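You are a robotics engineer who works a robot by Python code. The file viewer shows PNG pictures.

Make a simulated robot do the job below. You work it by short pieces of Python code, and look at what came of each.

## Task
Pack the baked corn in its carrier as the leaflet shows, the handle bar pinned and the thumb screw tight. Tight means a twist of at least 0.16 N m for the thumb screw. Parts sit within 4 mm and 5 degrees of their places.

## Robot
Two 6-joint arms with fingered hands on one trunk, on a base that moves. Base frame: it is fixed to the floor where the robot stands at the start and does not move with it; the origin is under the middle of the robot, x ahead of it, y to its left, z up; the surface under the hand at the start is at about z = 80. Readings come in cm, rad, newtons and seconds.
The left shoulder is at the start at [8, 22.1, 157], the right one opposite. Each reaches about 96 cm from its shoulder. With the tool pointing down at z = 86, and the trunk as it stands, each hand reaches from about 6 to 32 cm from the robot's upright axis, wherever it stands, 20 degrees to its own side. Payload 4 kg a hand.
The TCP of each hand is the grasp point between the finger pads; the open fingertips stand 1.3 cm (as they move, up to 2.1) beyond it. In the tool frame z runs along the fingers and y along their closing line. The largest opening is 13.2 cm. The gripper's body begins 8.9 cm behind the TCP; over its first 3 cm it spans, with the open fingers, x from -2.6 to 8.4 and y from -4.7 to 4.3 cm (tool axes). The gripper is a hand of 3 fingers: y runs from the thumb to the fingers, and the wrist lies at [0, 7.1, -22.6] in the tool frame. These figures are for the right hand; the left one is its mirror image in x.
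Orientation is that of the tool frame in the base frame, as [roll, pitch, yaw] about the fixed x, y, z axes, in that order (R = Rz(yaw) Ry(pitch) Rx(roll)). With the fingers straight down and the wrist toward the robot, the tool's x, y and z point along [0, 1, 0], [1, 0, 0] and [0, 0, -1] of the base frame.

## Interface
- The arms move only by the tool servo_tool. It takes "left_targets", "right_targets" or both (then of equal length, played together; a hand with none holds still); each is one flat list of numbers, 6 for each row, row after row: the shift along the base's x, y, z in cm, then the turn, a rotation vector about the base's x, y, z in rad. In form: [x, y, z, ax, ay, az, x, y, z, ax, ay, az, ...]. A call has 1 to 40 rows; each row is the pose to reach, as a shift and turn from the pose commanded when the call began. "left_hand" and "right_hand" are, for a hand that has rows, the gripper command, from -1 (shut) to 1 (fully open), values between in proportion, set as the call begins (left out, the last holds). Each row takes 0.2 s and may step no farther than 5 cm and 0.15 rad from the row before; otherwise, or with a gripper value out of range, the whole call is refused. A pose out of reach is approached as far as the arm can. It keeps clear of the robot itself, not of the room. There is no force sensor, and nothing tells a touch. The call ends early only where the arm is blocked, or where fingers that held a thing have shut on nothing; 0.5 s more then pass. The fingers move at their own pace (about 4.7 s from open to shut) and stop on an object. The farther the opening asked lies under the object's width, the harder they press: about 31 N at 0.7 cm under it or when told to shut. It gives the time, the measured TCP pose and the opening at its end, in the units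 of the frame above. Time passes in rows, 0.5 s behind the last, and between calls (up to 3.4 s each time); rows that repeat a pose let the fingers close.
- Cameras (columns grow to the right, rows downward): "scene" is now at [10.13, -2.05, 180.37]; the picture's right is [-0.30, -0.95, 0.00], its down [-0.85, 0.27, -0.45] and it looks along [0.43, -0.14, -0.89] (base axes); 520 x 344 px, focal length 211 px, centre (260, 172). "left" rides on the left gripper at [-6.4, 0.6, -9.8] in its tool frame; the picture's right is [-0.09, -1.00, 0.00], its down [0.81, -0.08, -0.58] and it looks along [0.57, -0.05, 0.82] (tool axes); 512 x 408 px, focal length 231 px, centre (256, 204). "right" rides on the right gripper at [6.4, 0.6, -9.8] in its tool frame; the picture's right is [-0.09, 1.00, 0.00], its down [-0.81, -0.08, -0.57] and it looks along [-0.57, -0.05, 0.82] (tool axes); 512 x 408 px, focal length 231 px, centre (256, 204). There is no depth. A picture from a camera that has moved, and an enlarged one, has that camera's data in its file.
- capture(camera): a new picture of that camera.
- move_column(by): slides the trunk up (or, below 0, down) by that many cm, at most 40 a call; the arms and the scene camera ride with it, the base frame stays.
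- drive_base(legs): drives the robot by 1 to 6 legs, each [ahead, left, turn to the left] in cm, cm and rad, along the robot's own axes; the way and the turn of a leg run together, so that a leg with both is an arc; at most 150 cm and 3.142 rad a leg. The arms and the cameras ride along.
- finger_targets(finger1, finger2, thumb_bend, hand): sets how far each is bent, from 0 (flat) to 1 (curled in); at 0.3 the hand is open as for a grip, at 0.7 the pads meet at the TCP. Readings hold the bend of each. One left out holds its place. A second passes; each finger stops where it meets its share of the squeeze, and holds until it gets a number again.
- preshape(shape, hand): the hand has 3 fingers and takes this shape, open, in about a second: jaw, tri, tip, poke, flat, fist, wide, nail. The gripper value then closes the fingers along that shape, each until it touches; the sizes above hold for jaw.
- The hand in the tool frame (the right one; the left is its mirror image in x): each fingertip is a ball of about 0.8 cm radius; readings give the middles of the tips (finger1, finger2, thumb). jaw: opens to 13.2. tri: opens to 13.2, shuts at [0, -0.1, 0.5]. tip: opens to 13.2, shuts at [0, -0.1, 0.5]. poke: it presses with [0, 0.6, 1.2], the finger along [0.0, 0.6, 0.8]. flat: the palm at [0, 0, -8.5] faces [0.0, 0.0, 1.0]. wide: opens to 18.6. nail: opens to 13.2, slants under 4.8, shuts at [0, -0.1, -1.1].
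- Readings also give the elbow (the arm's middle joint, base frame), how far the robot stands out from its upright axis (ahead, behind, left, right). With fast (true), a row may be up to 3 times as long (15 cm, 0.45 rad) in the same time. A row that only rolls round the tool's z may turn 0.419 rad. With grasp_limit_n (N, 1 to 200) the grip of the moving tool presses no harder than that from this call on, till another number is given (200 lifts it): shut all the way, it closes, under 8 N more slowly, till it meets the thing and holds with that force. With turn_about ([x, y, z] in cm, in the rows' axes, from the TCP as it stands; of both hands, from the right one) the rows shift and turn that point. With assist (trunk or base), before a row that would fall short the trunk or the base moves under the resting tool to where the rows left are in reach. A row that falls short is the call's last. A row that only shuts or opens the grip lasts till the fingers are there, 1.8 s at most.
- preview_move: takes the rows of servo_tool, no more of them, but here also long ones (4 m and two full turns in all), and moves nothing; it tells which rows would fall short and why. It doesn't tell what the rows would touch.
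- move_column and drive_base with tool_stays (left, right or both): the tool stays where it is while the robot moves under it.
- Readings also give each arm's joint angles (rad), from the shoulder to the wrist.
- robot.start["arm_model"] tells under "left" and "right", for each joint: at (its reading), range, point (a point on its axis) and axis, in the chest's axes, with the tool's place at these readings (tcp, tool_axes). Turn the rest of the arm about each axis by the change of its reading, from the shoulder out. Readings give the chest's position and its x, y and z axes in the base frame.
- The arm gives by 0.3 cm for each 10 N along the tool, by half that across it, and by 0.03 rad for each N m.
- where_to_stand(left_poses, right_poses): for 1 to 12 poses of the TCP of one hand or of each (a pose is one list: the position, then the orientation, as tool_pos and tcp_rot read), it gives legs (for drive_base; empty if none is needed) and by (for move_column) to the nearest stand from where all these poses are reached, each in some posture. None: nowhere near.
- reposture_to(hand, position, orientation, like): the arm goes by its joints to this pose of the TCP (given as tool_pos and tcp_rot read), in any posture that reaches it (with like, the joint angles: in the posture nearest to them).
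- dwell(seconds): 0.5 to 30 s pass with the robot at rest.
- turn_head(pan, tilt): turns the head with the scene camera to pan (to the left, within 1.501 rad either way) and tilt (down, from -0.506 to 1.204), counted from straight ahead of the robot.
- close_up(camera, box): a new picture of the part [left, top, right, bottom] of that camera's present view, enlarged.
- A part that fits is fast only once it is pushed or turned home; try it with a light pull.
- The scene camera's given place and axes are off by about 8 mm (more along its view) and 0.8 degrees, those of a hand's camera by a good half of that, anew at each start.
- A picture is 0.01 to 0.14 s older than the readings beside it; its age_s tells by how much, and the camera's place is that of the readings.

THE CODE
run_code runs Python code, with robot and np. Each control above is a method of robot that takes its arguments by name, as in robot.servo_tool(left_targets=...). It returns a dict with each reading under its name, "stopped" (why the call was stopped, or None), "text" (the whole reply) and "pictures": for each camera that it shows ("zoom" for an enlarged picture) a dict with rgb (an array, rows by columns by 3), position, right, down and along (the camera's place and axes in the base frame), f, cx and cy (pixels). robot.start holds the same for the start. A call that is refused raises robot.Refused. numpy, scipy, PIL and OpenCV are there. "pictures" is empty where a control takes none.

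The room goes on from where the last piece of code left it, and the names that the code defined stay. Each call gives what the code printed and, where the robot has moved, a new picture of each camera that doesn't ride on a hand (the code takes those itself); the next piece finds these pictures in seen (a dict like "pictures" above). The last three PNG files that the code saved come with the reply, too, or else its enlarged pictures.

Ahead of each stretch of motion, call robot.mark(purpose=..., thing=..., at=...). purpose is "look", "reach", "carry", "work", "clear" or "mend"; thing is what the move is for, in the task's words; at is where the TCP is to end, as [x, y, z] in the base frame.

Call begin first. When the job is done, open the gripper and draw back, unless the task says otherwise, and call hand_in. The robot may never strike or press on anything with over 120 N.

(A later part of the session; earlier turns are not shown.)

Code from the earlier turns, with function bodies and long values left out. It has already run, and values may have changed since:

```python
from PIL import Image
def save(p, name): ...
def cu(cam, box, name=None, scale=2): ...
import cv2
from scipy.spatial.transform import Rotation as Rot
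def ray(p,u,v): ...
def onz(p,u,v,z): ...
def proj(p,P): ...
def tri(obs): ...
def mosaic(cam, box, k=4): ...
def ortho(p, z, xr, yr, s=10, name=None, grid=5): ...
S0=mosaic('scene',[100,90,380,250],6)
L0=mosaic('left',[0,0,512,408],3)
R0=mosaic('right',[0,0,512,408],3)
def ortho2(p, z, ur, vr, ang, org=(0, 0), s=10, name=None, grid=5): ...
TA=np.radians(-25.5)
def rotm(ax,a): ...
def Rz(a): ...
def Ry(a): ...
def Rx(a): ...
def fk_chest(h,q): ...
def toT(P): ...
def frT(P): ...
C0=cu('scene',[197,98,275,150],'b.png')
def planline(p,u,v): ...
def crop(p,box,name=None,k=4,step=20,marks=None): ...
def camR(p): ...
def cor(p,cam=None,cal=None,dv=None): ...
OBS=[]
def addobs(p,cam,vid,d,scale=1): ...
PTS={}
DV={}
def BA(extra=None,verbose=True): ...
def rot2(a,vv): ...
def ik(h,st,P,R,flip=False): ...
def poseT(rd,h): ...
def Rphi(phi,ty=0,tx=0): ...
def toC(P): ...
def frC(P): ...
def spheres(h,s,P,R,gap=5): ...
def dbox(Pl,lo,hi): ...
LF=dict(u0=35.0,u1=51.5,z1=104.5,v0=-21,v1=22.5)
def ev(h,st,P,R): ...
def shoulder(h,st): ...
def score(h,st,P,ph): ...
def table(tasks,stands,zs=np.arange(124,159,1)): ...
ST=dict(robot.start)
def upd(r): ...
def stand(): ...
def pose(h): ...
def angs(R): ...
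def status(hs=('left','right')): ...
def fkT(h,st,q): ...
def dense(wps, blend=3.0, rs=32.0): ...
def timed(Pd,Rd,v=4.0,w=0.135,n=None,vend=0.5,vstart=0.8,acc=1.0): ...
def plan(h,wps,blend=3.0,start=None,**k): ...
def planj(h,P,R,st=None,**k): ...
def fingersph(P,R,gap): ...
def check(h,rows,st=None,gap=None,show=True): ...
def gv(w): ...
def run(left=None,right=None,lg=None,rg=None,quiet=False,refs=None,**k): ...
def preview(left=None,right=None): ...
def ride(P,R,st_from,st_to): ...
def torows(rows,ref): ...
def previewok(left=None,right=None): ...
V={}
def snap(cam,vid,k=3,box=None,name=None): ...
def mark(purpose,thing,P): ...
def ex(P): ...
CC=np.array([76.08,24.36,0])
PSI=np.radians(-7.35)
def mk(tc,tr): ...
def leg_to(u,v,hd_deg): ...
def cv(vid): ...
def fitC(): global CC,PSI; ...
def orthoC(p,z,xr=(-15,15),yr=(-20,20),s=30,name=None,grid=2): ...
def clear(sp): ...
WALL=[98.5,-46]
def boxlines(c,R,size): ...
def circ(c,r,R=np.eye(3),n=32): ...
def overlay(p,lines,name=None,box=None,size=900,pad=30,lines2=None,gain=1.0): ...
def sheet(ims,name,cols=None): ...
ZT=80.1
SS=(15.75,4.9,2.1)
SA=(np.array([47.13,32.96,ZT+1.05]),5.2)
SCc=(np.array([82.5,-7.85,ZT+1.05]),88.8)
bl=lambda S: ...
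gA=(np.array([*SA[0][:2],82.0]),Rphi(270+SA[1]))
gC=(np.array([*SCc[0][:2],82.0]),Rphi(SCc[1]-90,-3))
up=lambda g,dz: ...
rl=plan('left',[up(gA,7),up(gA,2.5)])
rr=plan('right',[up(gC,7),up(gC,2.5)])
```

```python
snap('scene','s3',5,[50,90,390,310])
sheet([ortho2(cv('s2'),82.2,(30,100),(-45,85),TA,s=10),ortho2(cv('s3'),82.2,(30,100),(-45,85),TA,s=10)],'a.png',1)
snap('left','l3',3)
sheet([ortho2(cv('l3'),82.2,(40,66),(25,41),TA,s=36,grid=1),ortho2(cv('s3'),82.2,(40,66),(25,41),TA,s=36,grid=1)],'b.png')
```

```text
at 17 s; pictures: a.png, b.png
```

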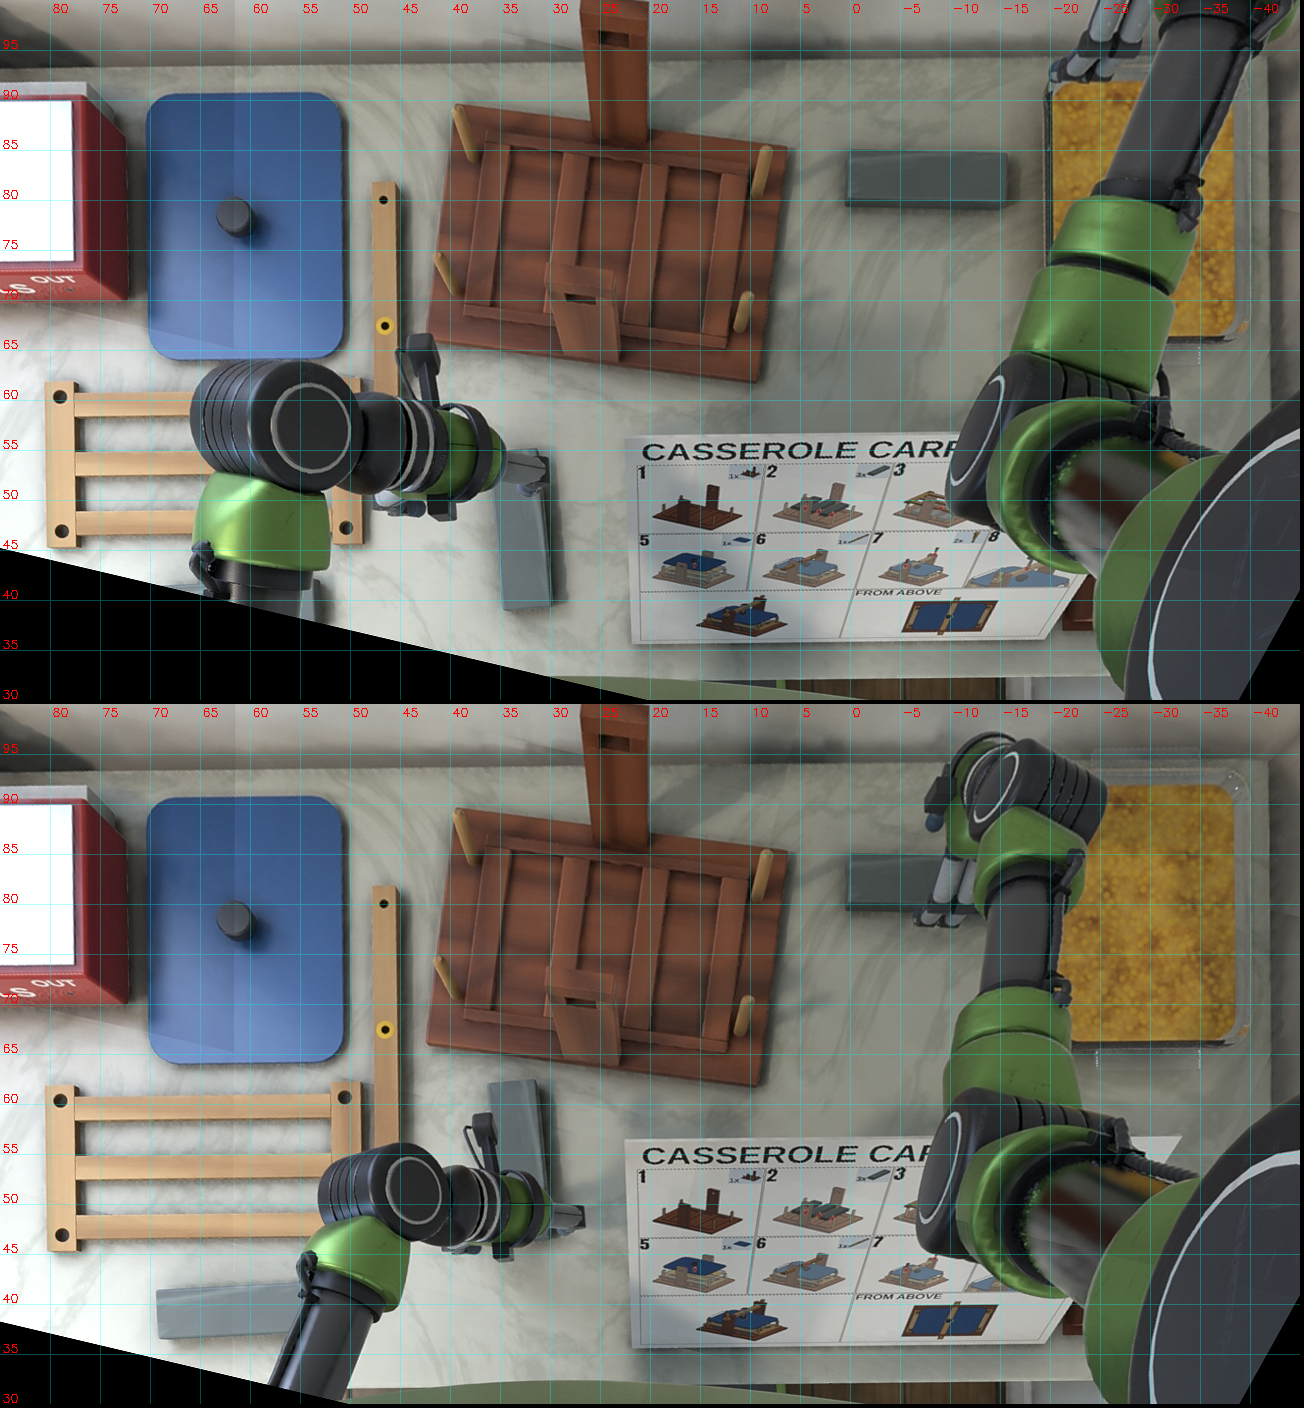

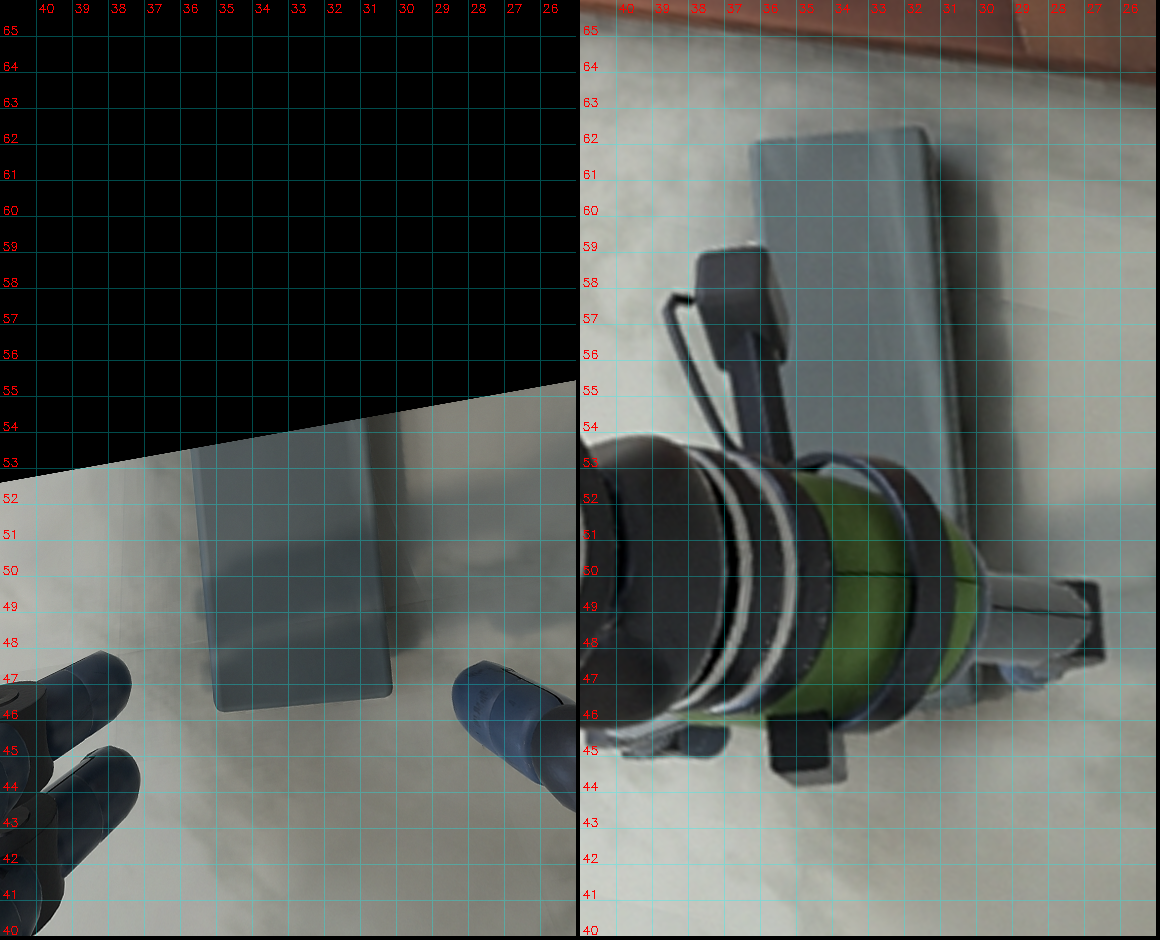

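```python
SA=(np.array([54.38,33.29,ZT+1.05]),5.2); gA=(np.array([*SA[0][:2],82.0]),Rphi(270+SA[1]))
rl=plan('left',[up(gA,1.8),gA],blend=2,v=3); rr=plan('right',[gC],n=len(rl))
check('left',rl); check('right',rr)
mark('reach','stones',gA[0])
run(rl,rr)
snap('left','l4',2); snap('right','r4',2)
sheet([overlay(cv('l4'),bl(SA),box=[0,0,1024,816],size=700),overlay(cv('r4'),bl(SCc),box=[0,0,1024,816],size=700)],'a.png')
```

```text
left 6 rows; margin 0.69 jump 0.05 zmin 80.6 {'wall': 35.6, 'leaf': 7.1, 'upr': 5.0, 'dow': 9.2} q_end [-0.24 -0.29  0.    1.51  0.75 -1.14  1.53]
right 6 rows; margin 0.22 jump 0.03 zmin 80.5 {'wall': 10.1, 'leaf': 3.1, 'upr': 25.1, 'dow': 14.2} q_end [ 0.28  0.25  0.    0.91  0.34 -0.51  2.72]
t 19.2 stopped None stand [ 23.66  21.78   3.89 157.02]
  left [54.34 33.15 82.21] [275.3   -0.     0.03] open 7.49 q [-0.253, -0.298, 0.0, 1.52, 0.754, -1.127, 1.543]
  right [82.4  -7.91 82.05] [358.79  -2.86  -0.03] open 7.48 q [0.288, 0.241, 0.0, 0.932, 0.342, -0.513, 2.721]
at 19 s; pictures: scene, a.png
```

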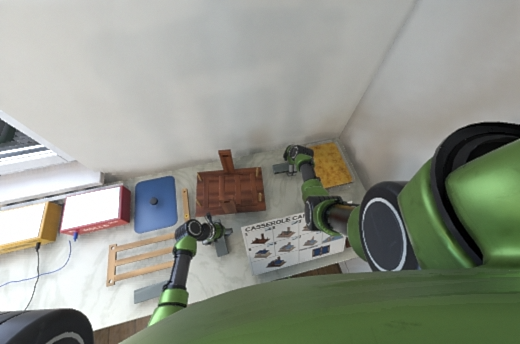

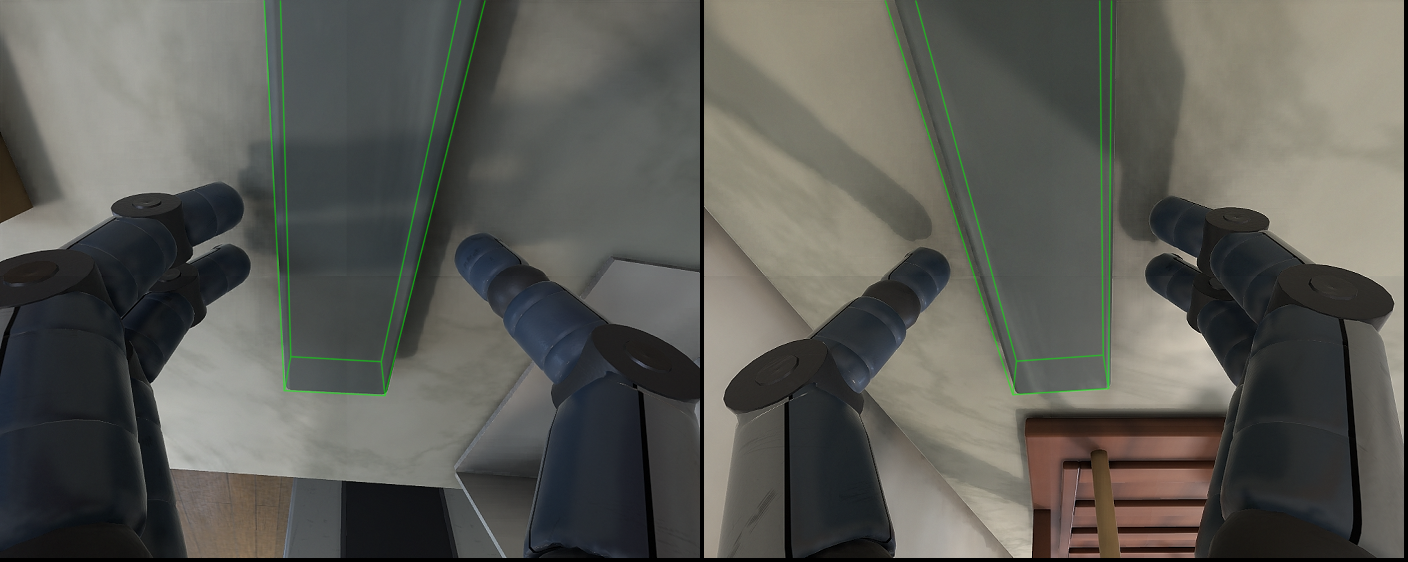

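```python
def meas(h): return poseT(ST,h)
CMD={h:meas(h) for h in ['left','right']}; NK={'left':3,'right':3}
CMD['left']=(CMD['left'][0]+[0,0.05,-0.07],CMD['left'][1]); CMD['right']=(CMD['right'][0]+[0.06,0,0],CMD['right'][1])
def pose(h): return CMD[h]
def fuse(h,K=None):
    NK[h]+=1; K=max(1/NK[h],0.25) if K is None else K
    P,R=CMD[h]; Pm,Rm=meas(h)
    CMD[h]=(P+K*(Pm-P),Rot.from_rotvec(K*Rot.from_matrix(Rm@R.T).as_rotvec()).as_matrix()@R)
def resync():
    for h in CMD: CMD[h]=meas(h); NK[h]=1
def status(hs=('left','right')):
    s=stand(); print('t',ST['time_s'],'stopped',ST['stopped'],'stand',np.round([s[0],s[1],np.degrees(s[2]),s[3]],2))
    for h in hs:
        P,R=meas(h); print(' ',h,P.round(2),angs(R).round(2),'err',(P-CMD[h][0]).round(2),np.degrees(Rot.from_matrix(R@CMD[h][1].T).as_rotvec()).round(2),'open',ST[h+'_opening'],'q',np.round(ST[h+'_joint angles'],2))
def run(left=None,right=None,lg=None,rg=None,quiet=False,free=True,**k):
    d={h:list(x) for h,x in [('left',left),('right',right)] if x is not None}
    n=max(len(x) for x in d.values())
    for h in d: d[h]+= [d[h][-1]]*(n-len(d[h]))
    for i in range(0,n,40):
        a=dict(k)
        for h in d: a[h+'_targets']=torows(d[h][i:i+40],CMD[h])
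        if i==0:
            if lg is not None: a['left_hand']=lg
            if rg is not None: a['right_hand']=rg
        r=upd(robot.servo_tool(**a))
        for h in d: CMD[h]=d[h][i:i+40][-1]
        if r['stopped'] or any(np.linalg.norm(meas(h)[0]-CMD[h][0])>1.0 for h in d):
            print('STOPPED/OFF',r['stopped']); print(r['text']); status(list(d)); resync(); return r
    if not quiet: status(list(d))
    if free:
        for h in d: fuse(h)
    return r
rl=plan('left',[gA],n=3)+[gA]*4; rr=plan('right',[gC],n=3)+[gC]*4
r=run(rl,rr,lg=gv(3.8),rg=gv(3.8),free=False)
print(ST['left_fingertips'],ST['right_fingertips'])
snap('left','l4',2); snap('right','r4',2)
sheet([overlay(cv('l4'),bl(SA),box=[200,0,824,650],size=700),overlay(cv('r4'),bl(SCc),box=[200,0,824,650],size=700)],'a.png')
```

```text
t 21.5 stopped None stand [ 23.77  21.87   3.89 157.  ]
  left [54.36 33.34 82.07] [275.18   0.11  -0.44] err [-0.02  0.05  0.07] [ 0.42  0.15 -0.02] open 4.53 q [-0.25 -0.3   0.    1.51  0.75 -1.13  1.54]
  right [82.4  -7.88 82.04] [358.62  -3.5   -0.21] err [-0.1  -0.03  0.04] [ 0.5   0.19 -0.17] open 4.59 q [ 0.29  0.25  0.    0.92  0.36 -0.52  2.71]
[[-1.19, 3.11, 0.49], [1.21, 3.1, 0.52], [0.07, -2.99, 0.31]] [[1.14, 3.03, 0.45], [-1.2, 3.0, 0.48], [-0.05, -2.97, 0.35]]
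at 22 s; pictures: scene, a.png
```

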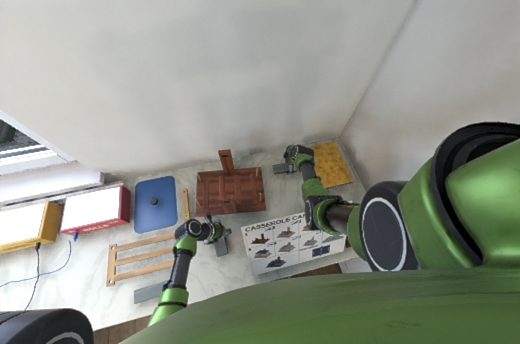

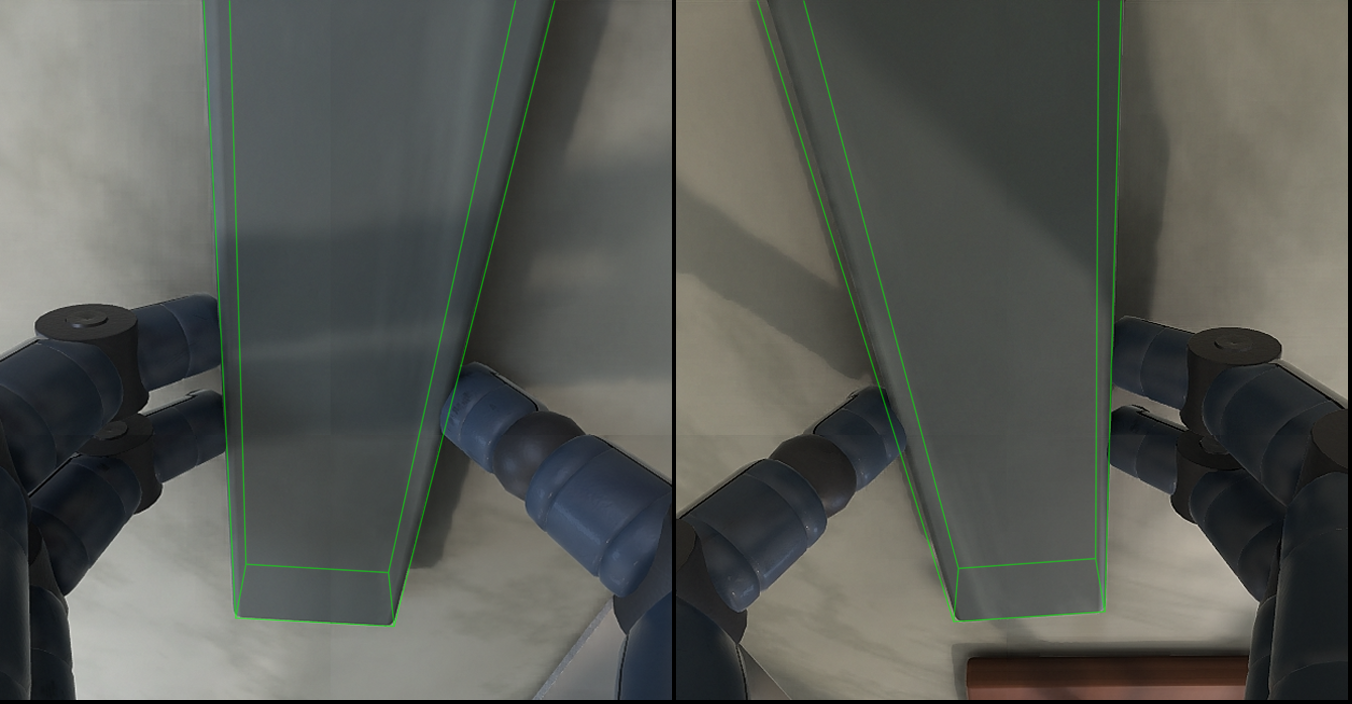

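```python
HELD={}
def boxpts(size,step=1.5):
    g=[np.linspace(-s/2,s/2,max(2,int(s/step)+1)) for s in size]; return np.array(np.meshgrid(*g)).reshape(3,-1).T
def hold(h,c,R,size,tool=None):
    P,Rt=tool or pose(h); HELD[h]=(Rt.T@(np.array(c)-P),Rt.T@R,boxpts(size))
def toolfor(h,c,R):
    t,Ro,_=HELD[h]; Rt=R@Ro.T; return (np.array(c,float)-Rt@t,Rt)
def objat(h,tool=None):
    P,Rt=tool or meas(h); t,Ro,_=HELD[h]; return P+Rt@t,Rt@Ro
def check(h,rows,st=None,gap=None,show=True):
    st=st or stand(); gap=ST[h+'_opening'] if gap is None else gap
    m=9;cl={};co={};qs=[];sps=[];zmin=999
    for P,R in rows:
        s=ev(h,st,P,R)
        if s is None: print(h,'UNREACHABLE',P); return None
        sp=np.r_[s['sp'],fingersph(P,R,gap)]; sps.append(sp); zmin=min(zmin,(sp[:,2]-sp[:,3]).min())
        m=min(m,s['margin']); qs.append(s['q'])
        for k,v in clear(sp).items(): cl[k]=min(cl.get(k,99),round(float(v),1))
        if h in HELD:
            c,Ro=objat(h,(P,R)); pts=c+HELD[h][2]@Ro.T
            for k,v in clear(np.c_[pts,np.zeros(len(pts))]).items(): co[k]=min(co.get(k,99),round(float(v),1))
    qs=np.array(qs); jump=np.abs(np.diff(qs,axis=0)).max() if len(qs)>1 else 0
    if show: print(h,len(rows),'rows; margin %.2f jump %.2f zmin %.1f'%(m,jump,zmin),cl,('obj',co) if co else '','q_end',qs[-1].round(2))
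    return sps
def check2(rl,rr,st=None,**k):
    a=check('left',rl,st,**k); b=check('right',rr,st,**k)
    if a is None or b is None: return
    n=max(len(a),len(b)); a=a+[a[-1]]*(n-len(a)); b=b+[b[-1]]*(n-len(b))
    d=min((np.linalg.norm(x[:,None,:3]-y[None,:,:3],axis=2)-x[:,None,3]-y[None,:,3]).min() for x,y in zip(a,b)); print('arm-arm %.1f'%d); return d
def previewok(left=None,right=None):
    d={h:list(x) for h,x in [('left',left),('right',right)] if x is not None}; n=max(len(x) for x in d.values()); a={}
    for h,x in d.items():
        x+=[x[-1]]*(n-len(x)); a[h+'_targets']=torows(x[::int(np.ceil(n/39))]+[x[-1]],pose(h))
    t=robot.preview_move(**a)['text']; print([l for l in t.split('\n') if 'fingertips' not in l]); return 'fall short' not in t
hold('left',SA[0],Rz(np.radians(SA[1])),SS); hold('right',SCc[0],Rz(np.radians(SCc[1]-180)),SS)
ZB=81.45
RC=Rz(PSI)
oL=lambda x,y,zb,a=0:toolfor('left',frC([x,y,zb+1.05]),Rz(PSI+np.radians(a)))
oR=lambda x,y,zb,a=0:toolfor('right',frC([x,y,zb+1.05]),Rz(PSI+np.radians(a)))
print(toC(SA[0]),toC(SCc[0]))
rr=plan('right',[up(pose('right'),3),oR(6,-27,92,-45),oR(0,-9,92.5),oR(0,-8,88),oR(0,-8,82.8)])
rl=plan('left',[up(pose('left'),4),oL(-20,11.5,91.5,4),oL(-2,11,92),oL(0,8,89),oL(0,8,82.8)],n=len(rr))
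check2(rl,rr)
if previewok(rl,rr):
    mark('carry','stones',rl[-1][0]); run(rl,rr)
    snap('left','l5',3); snap('right','r5',3); snap('scene','s5',7,[185,143,275,222])
    pk=lambda y:[frC(np.array([[-8.05,y-2.65,82.2],[8.05,y-2.65,82.2],[8.05,y+2.65,82.2],[-8.05,y+2.65,82.2],[-8.05,y-2.65,82.2]]))]
    overlay(cv('l5'),boxlines(*objat('left'),SS),'a.png',box=[200,0,1400,1000],size=1200,lines2=pk(8)+pk(0))
    overlay(cv('r5'),boxlines(*objat('right'),SS),'b.png',box=[200,0,1400,1000],size=1200,lines2=pk(-8)+pk(0))
    overlay(cv('s5'),boxlines(*objat('right'),SS)+boxlines(*objat('left'),SS),'c.png',size=1100,lines2=pk(-8)+pk(8),pad=60)
```

```text
[-22.763   6.003  81.15 ] [ 10.504 -31.098  81.15 ]
left 18 rows; margin 0.36 jump 0.13 zmin 81.5 {'wall': 12.7, 'leaf': 9.3, 'upr': 3.4, 'dow': 2.4} ('obj', {'wall': 13.2, 'leaf': 10.7, 'upr': 3.7, 'dow': 1.6}) q_end [-0.18  0.38  0.    0.81  0.73 -1.3   1.3 ]
right 18 rows; margin 0.25 jump 0.13 zmin 81.8 {'wall': 10.9, 'leaf': 3.1, 'upr': 4.6, 'dow': 3.5} ('obj', {'wall': 13.1, 'leaf': 19.2, 'upr': 3.7, 'dow': 2.3}) q_end [-0.14  0.2   0.    1.08  0.74 -1.17  1.67]
arm-arm 5.8
['every row is in reach']
t 25.6 stopped None stand [ 24.12  22.     3.89 157.01]
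  left [77.32 32.39 84.67] [262.81  -0.06  -0.26] err [ 0.11  0.1  -0.03] [ 0.25 -0.09  0.34] open 4.53 q [-0.18  0.38  0.    0.82  0.73 -1.29  1.31]
  right [75.16 16.46 84.74] [82.27 -3.15  0.15] err [0.04 0.03 0.04] [ 0.17  0.13 -0.21] open 4.59 q [-0.14  0.19  0.    1.09  0.74 -1.17  1.67]
at 26 s; pictures: scene, a.png, b.png, c.png
```

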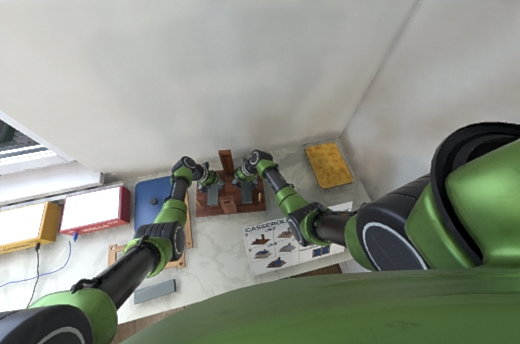

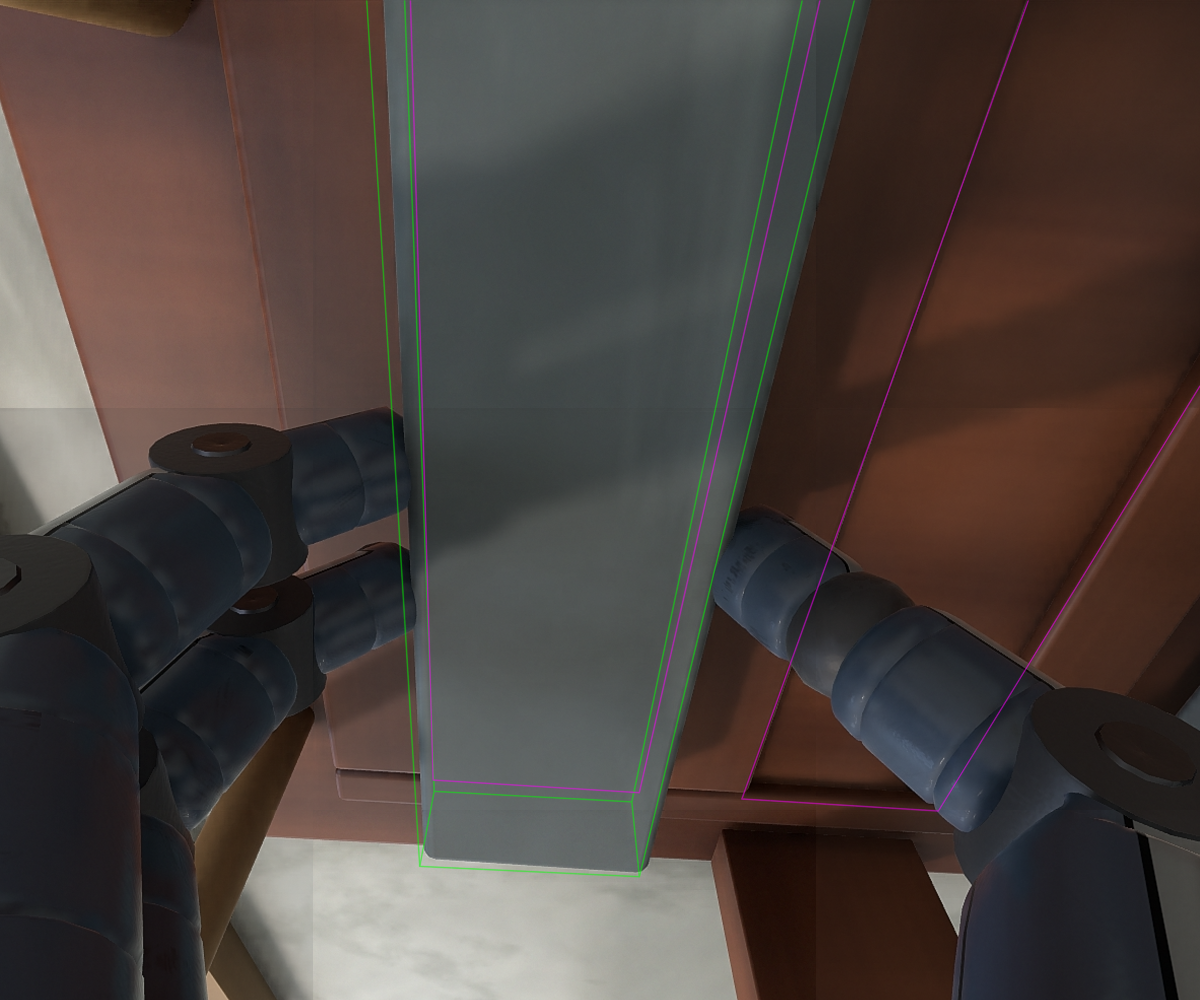

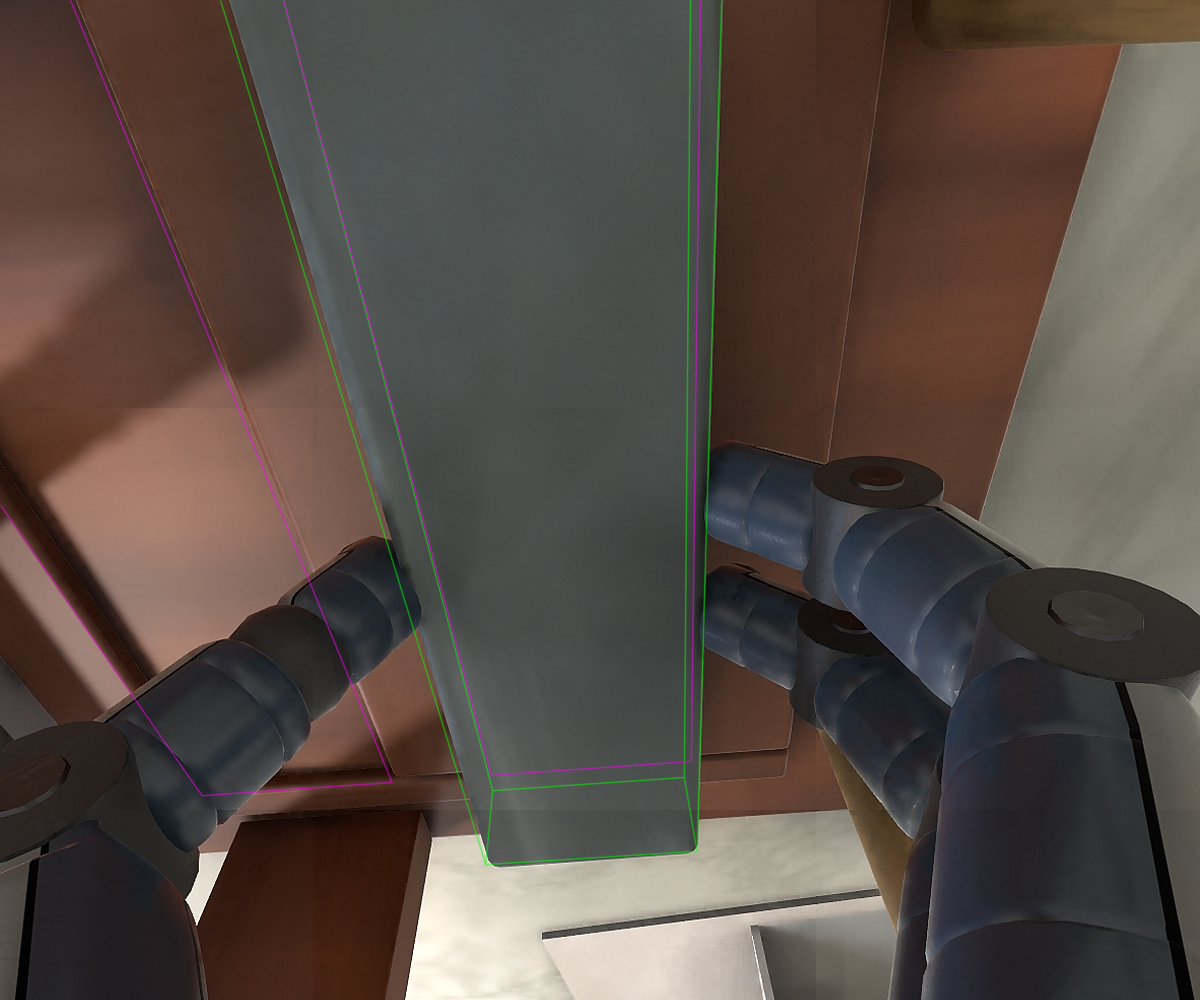

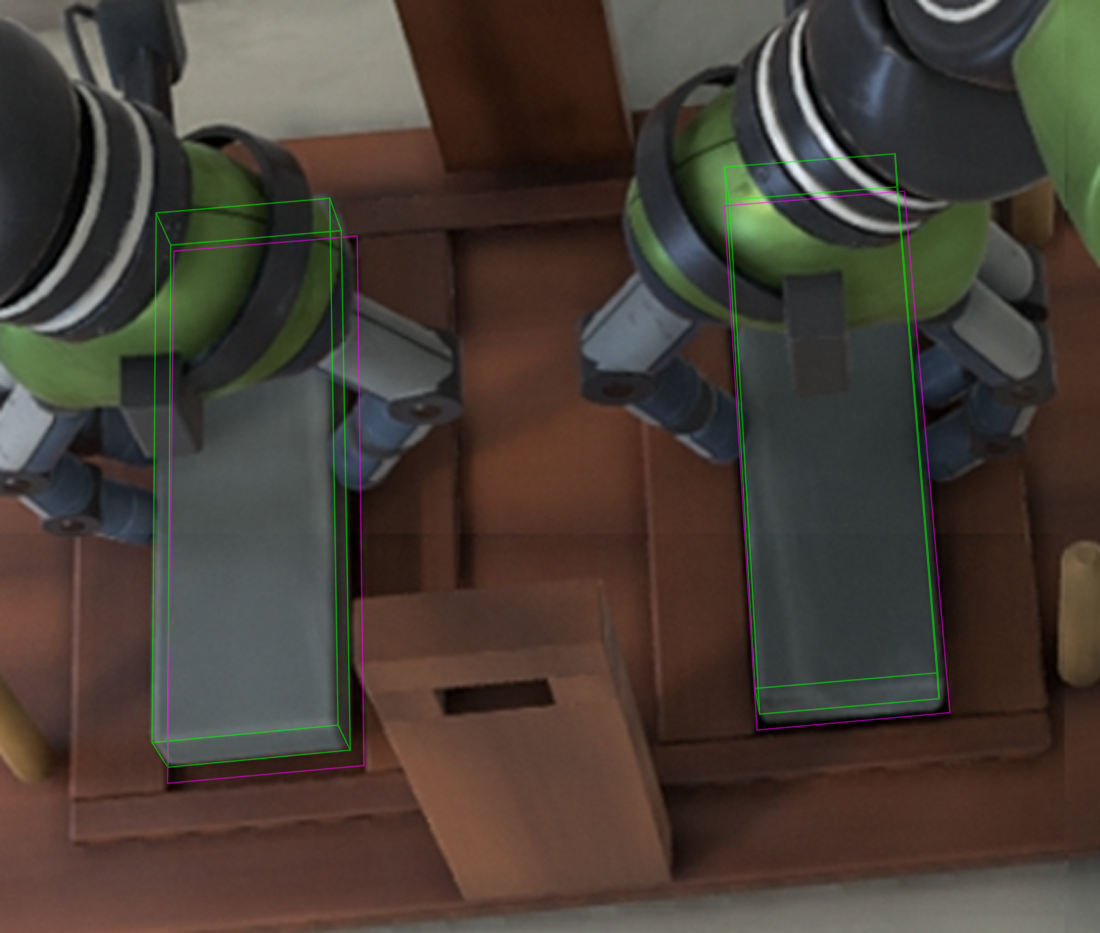

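```python
def g(im,k=1.8): return np.clip(255*(im/255.)**(1/k)*1.0,0,255).astype(np.uint8)
def enh(im):
    lab=cv2.cvtColor(im,cv2.COLOR_RGB2LAB); lab[...,0]=cv2.createCLAHE(3.0,(4,4)).apply(lab[...,0]); return cv2.cvtColor(lab,cv2.COLOR_LAB2RGB)
def cve(vid):
    p=cv(vid); p['rgb']=enh(p['rgb']); return p
zl=objat('left')[0][2]+0.95; zr=objat('right')[0][2]+0.95
sheet([orthoC(cve('l5'),82.1,(-13,8),(-4,18),40,grid=1),orthoC(cve('l5'),zl,(-13,8),(4,12),40,grid=1)],'a.png')
sheet([orthoC(cve('r5'),82.1,(-13,8),(-18,4),40,grid=1),orthoC(cve('r5'),zr,(-13,8),(-12,-4),40,grid=1)],'b.png')
```

```text
at 26 s; pictures: a.png, b.png
```

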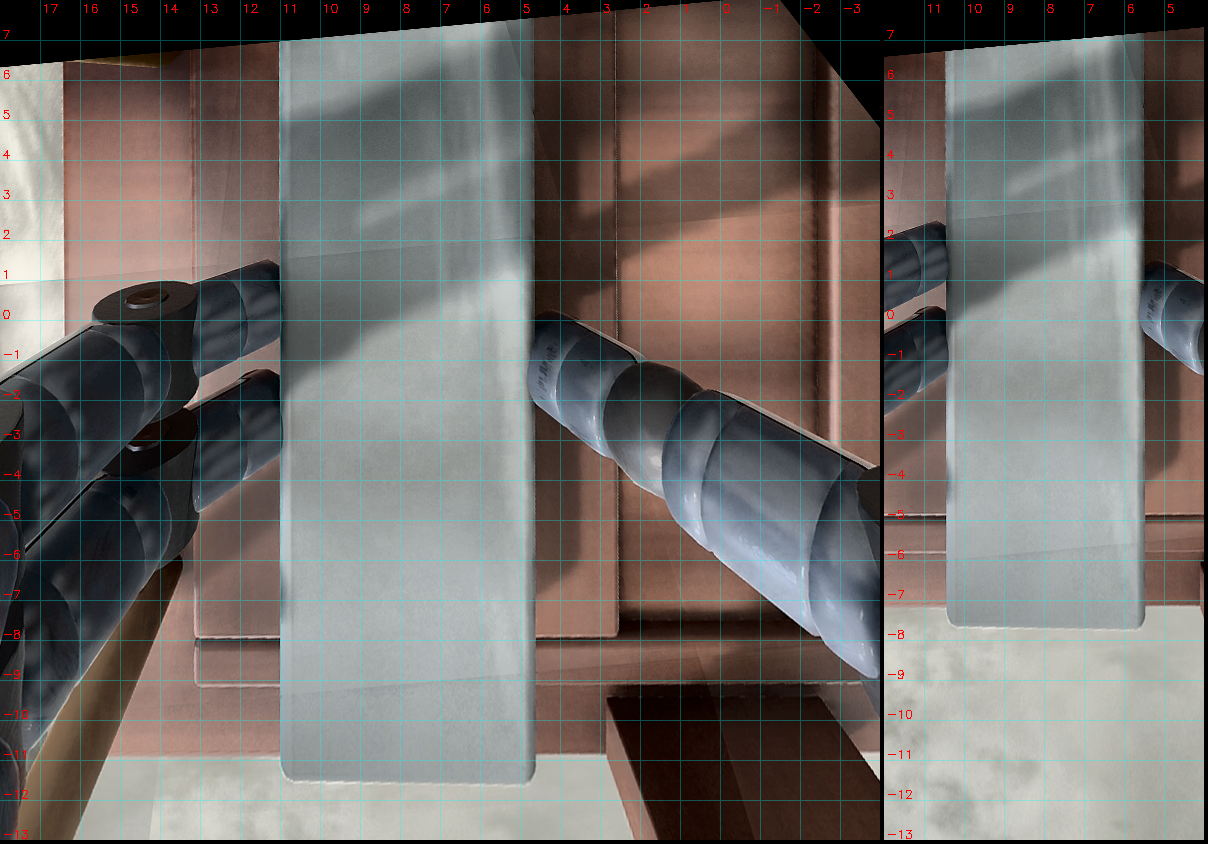

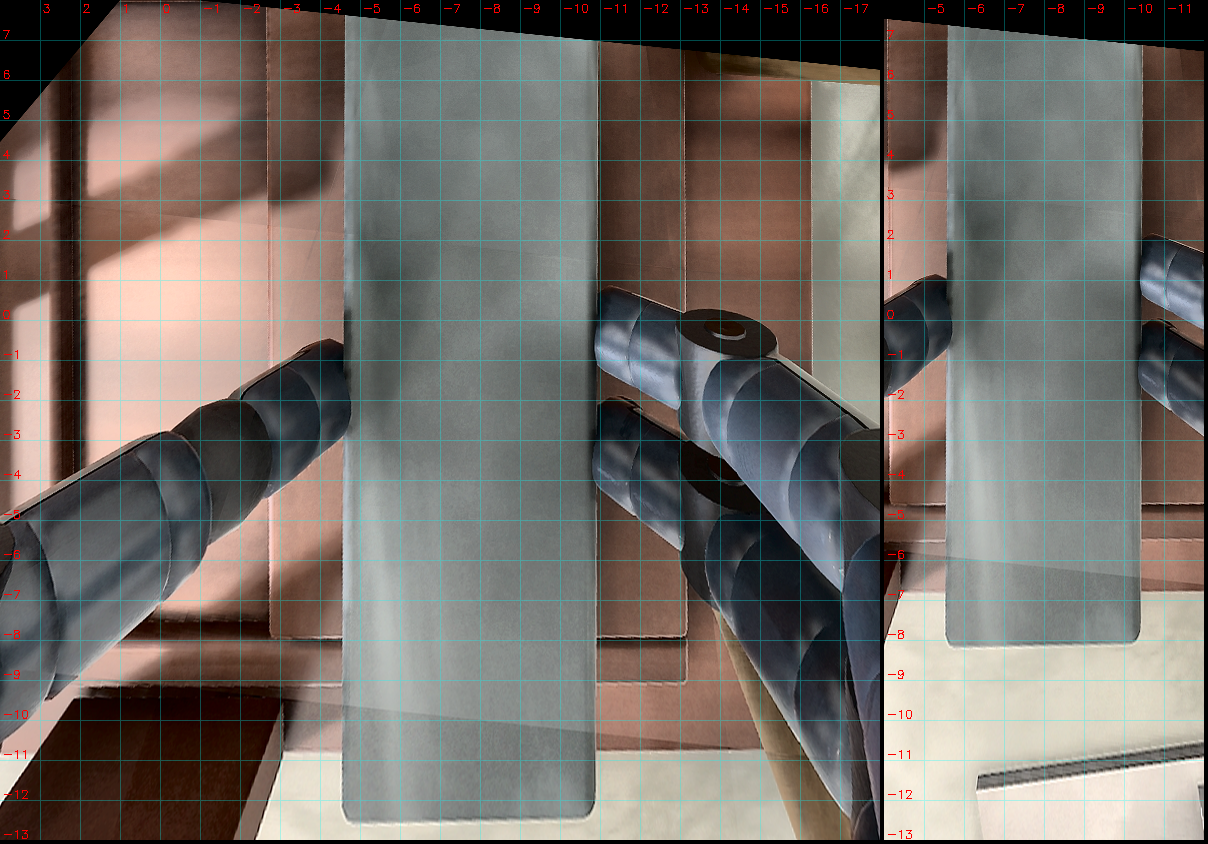

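```python
def shiftC(g,dx=0,dy=0,dz=0,a=0): return (g[0]+Rz(PSI)@np.array([dx,dy,dz]),Rz(np.radians(a))@g[1])
pl_,pr_=pose('left'),pose('right')
rl=plan('left',[shiftC(pl_,-.13,-.07,-.4),shiftC(pl_,-.13,-.07,-1.35)],blend=0,v=0.4)
rr=plan('right',[shiftC(pr_,.22,.06,-.4,.4),shiftC(pr_,.22,.06,-1.4,.4)],blend=0,v=0.4)
run(rl,rr,free=False)
snap('left','l6',3); snap('right','r6',3); snap('scene','s6',7,[185,143,275,222])
pk=lambda y:[frC(np.array([[-8.05,y-2.65,82.0],[8.05,y-2.65,82.0],[8.05,y+2.65,82.0],[-8.05,y+2.65,82.0],[-8.05,y-2.65,82.0]]))]
sheet([overlay(cv('l6'),boxlines(*objat('left'),SS),box=[200,0,1400,1000],size=750,lines2=pk(8)+pk(0)),overlay(cv('r6'),boxlines(*objat('right'),SS),box=[200,0,1400,1000],size=750,lines2=pk(-8)+pk(0))],'a.png')
overlay(cv('s6'),boxlines(*objat('right'),SS)+boxlines(*objat('left'),SS),'c.png',size=1000,pad=60);
```

```text
t 27.0 stopped None stand [ 23.94  22.01   3.89 157.08]
  left [77.11 32.18 83.63] [262.81  -0.11  -0.38] err [ 0.01 -0.08  0.29] [ 0.3  -0.14  0.25] open 4.53 q [-0.18  0.4   0.    0.74  0.74 -1.25  1.27]
  right [75.24 16.41 83.54] [82.73 -3.21 -0.03] err [-0.11 -0.06  0.23] [-0.05  0.18 -0.09] open 4.59 q [-0.14  0.22  0.    1.01  0.75 -1.14  1.62]
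at 27 s; pictures: scene, a.png, c.png
```

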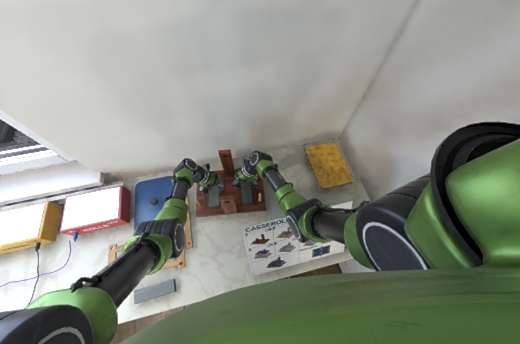

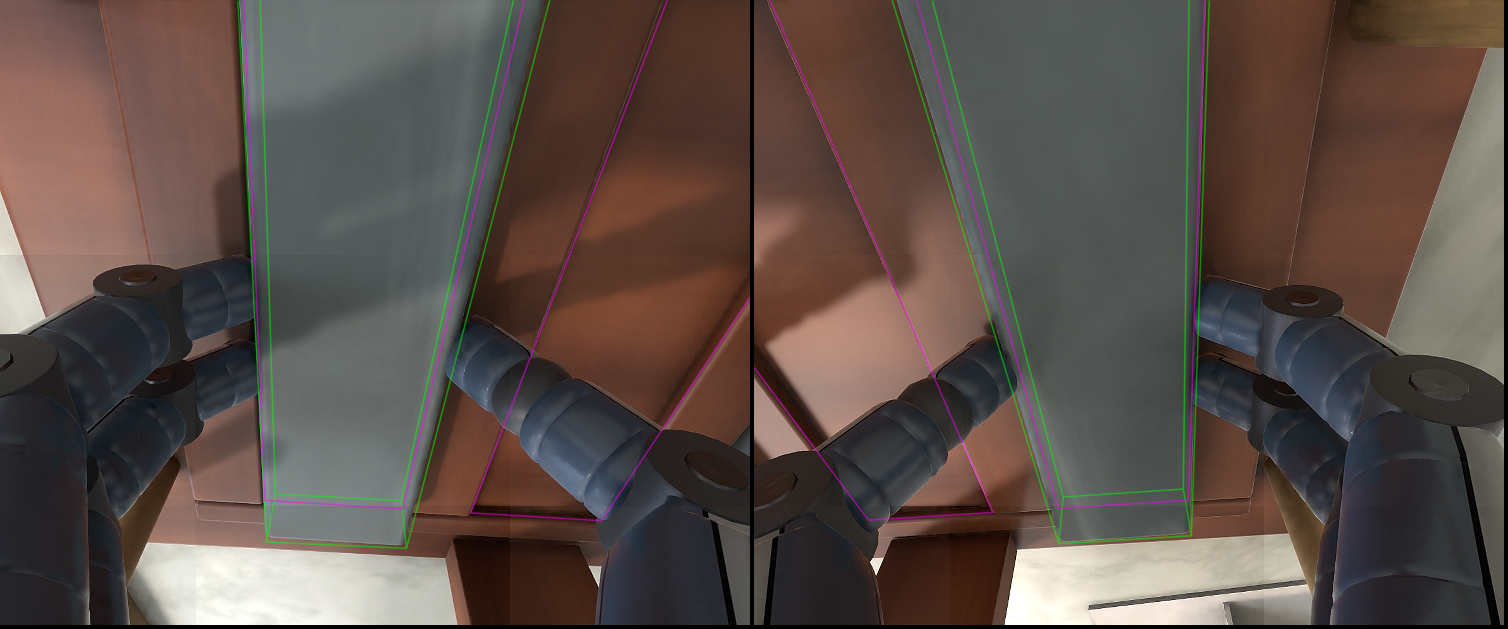

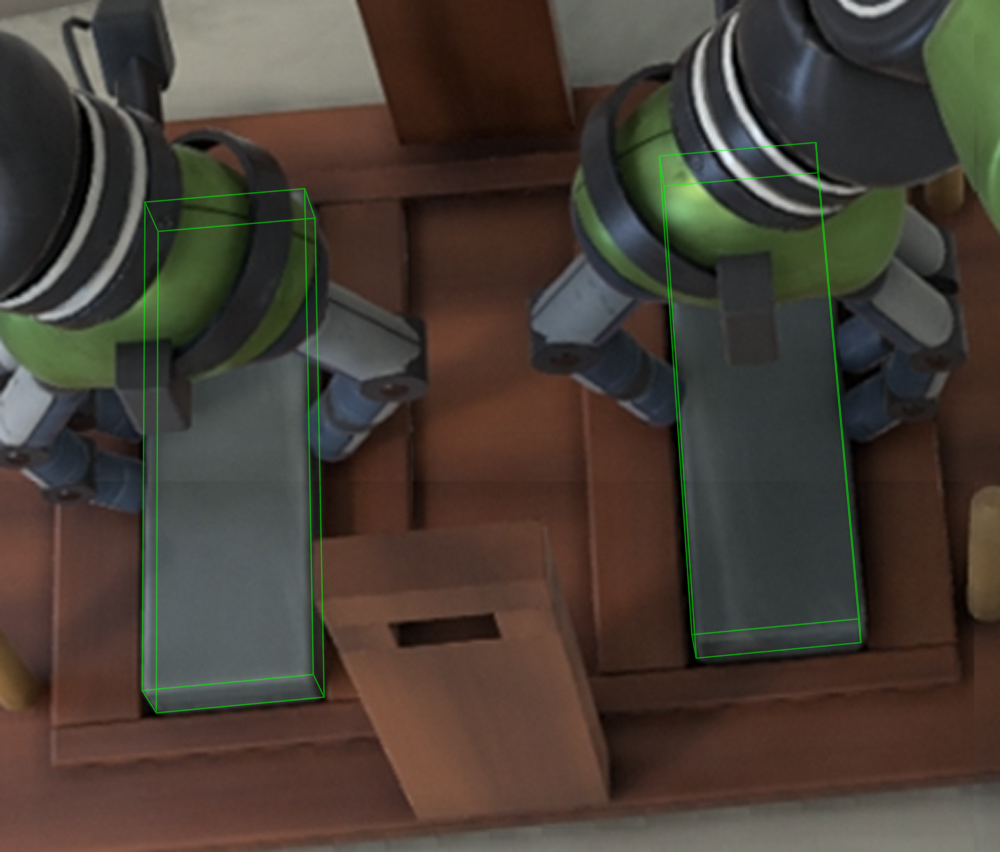

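```python
HELD.clear()
a,b=up(pose('left'),0.27),up(pose('right'),0.23)
rl=[a]*3+plan('left',[up(a,11.5)],start=a); rr=[b]*3+plan('right',[up(b,11.5)],start=b)
check2(rl,rr,gap=7.0)
mark('clear','stones',rl[-1][0]); run(rl,rr,lg=gv(7.0),rg=gv(6.2))
snap('left','l7',3,name='a.png'); snap('right','r7',3,name='b.png'); snap('scene','s7',7,[185,143,275,222],name='c.png');
```

```text
left 10 rows; margin 0.34 jump 0.13 zmin 82.2 {'wall': 12.8, 'leaf': 17.4, 'upr': 4.9, 'dow': 4.0}  q_end [-0.18  0.26  0.    1.3   0.7  -1.58  1.55]
right 10 rows; margin 0.58 jump 0.11 zmin 82.1 {'wall': 14.2, 'leaf': 3.2, 'upr': 4.4, 'dow': 3.6}  q_end [-0.14  0.13  0.    1.48  0.68 -1.43  1.88]
arm-arm 4.5
t 29.5 stopped None stand [ 23.89  22.02   3.89 157.06]
  left [77.01 32.4  95.11] [262.81  -0.11  -0.26] err [-0.08  0.14 -0.  ] [ 0.18 -0.12  0.25] open 6.91 q [-0.18  0.26  0.    1.3   0.7  -1.57  1.55]
  right [75.17 16.55 95.21] [82.73 -3.21  0.03] err [-0.18  0.09  0.17] [ 0.02  0.17 -0.09] open 6.1 q [-0.14  0.12  0.    1.48  0.68 -1.43  1.88]
at 29 s; pictures: scene, a.png, b.png, c.png
```

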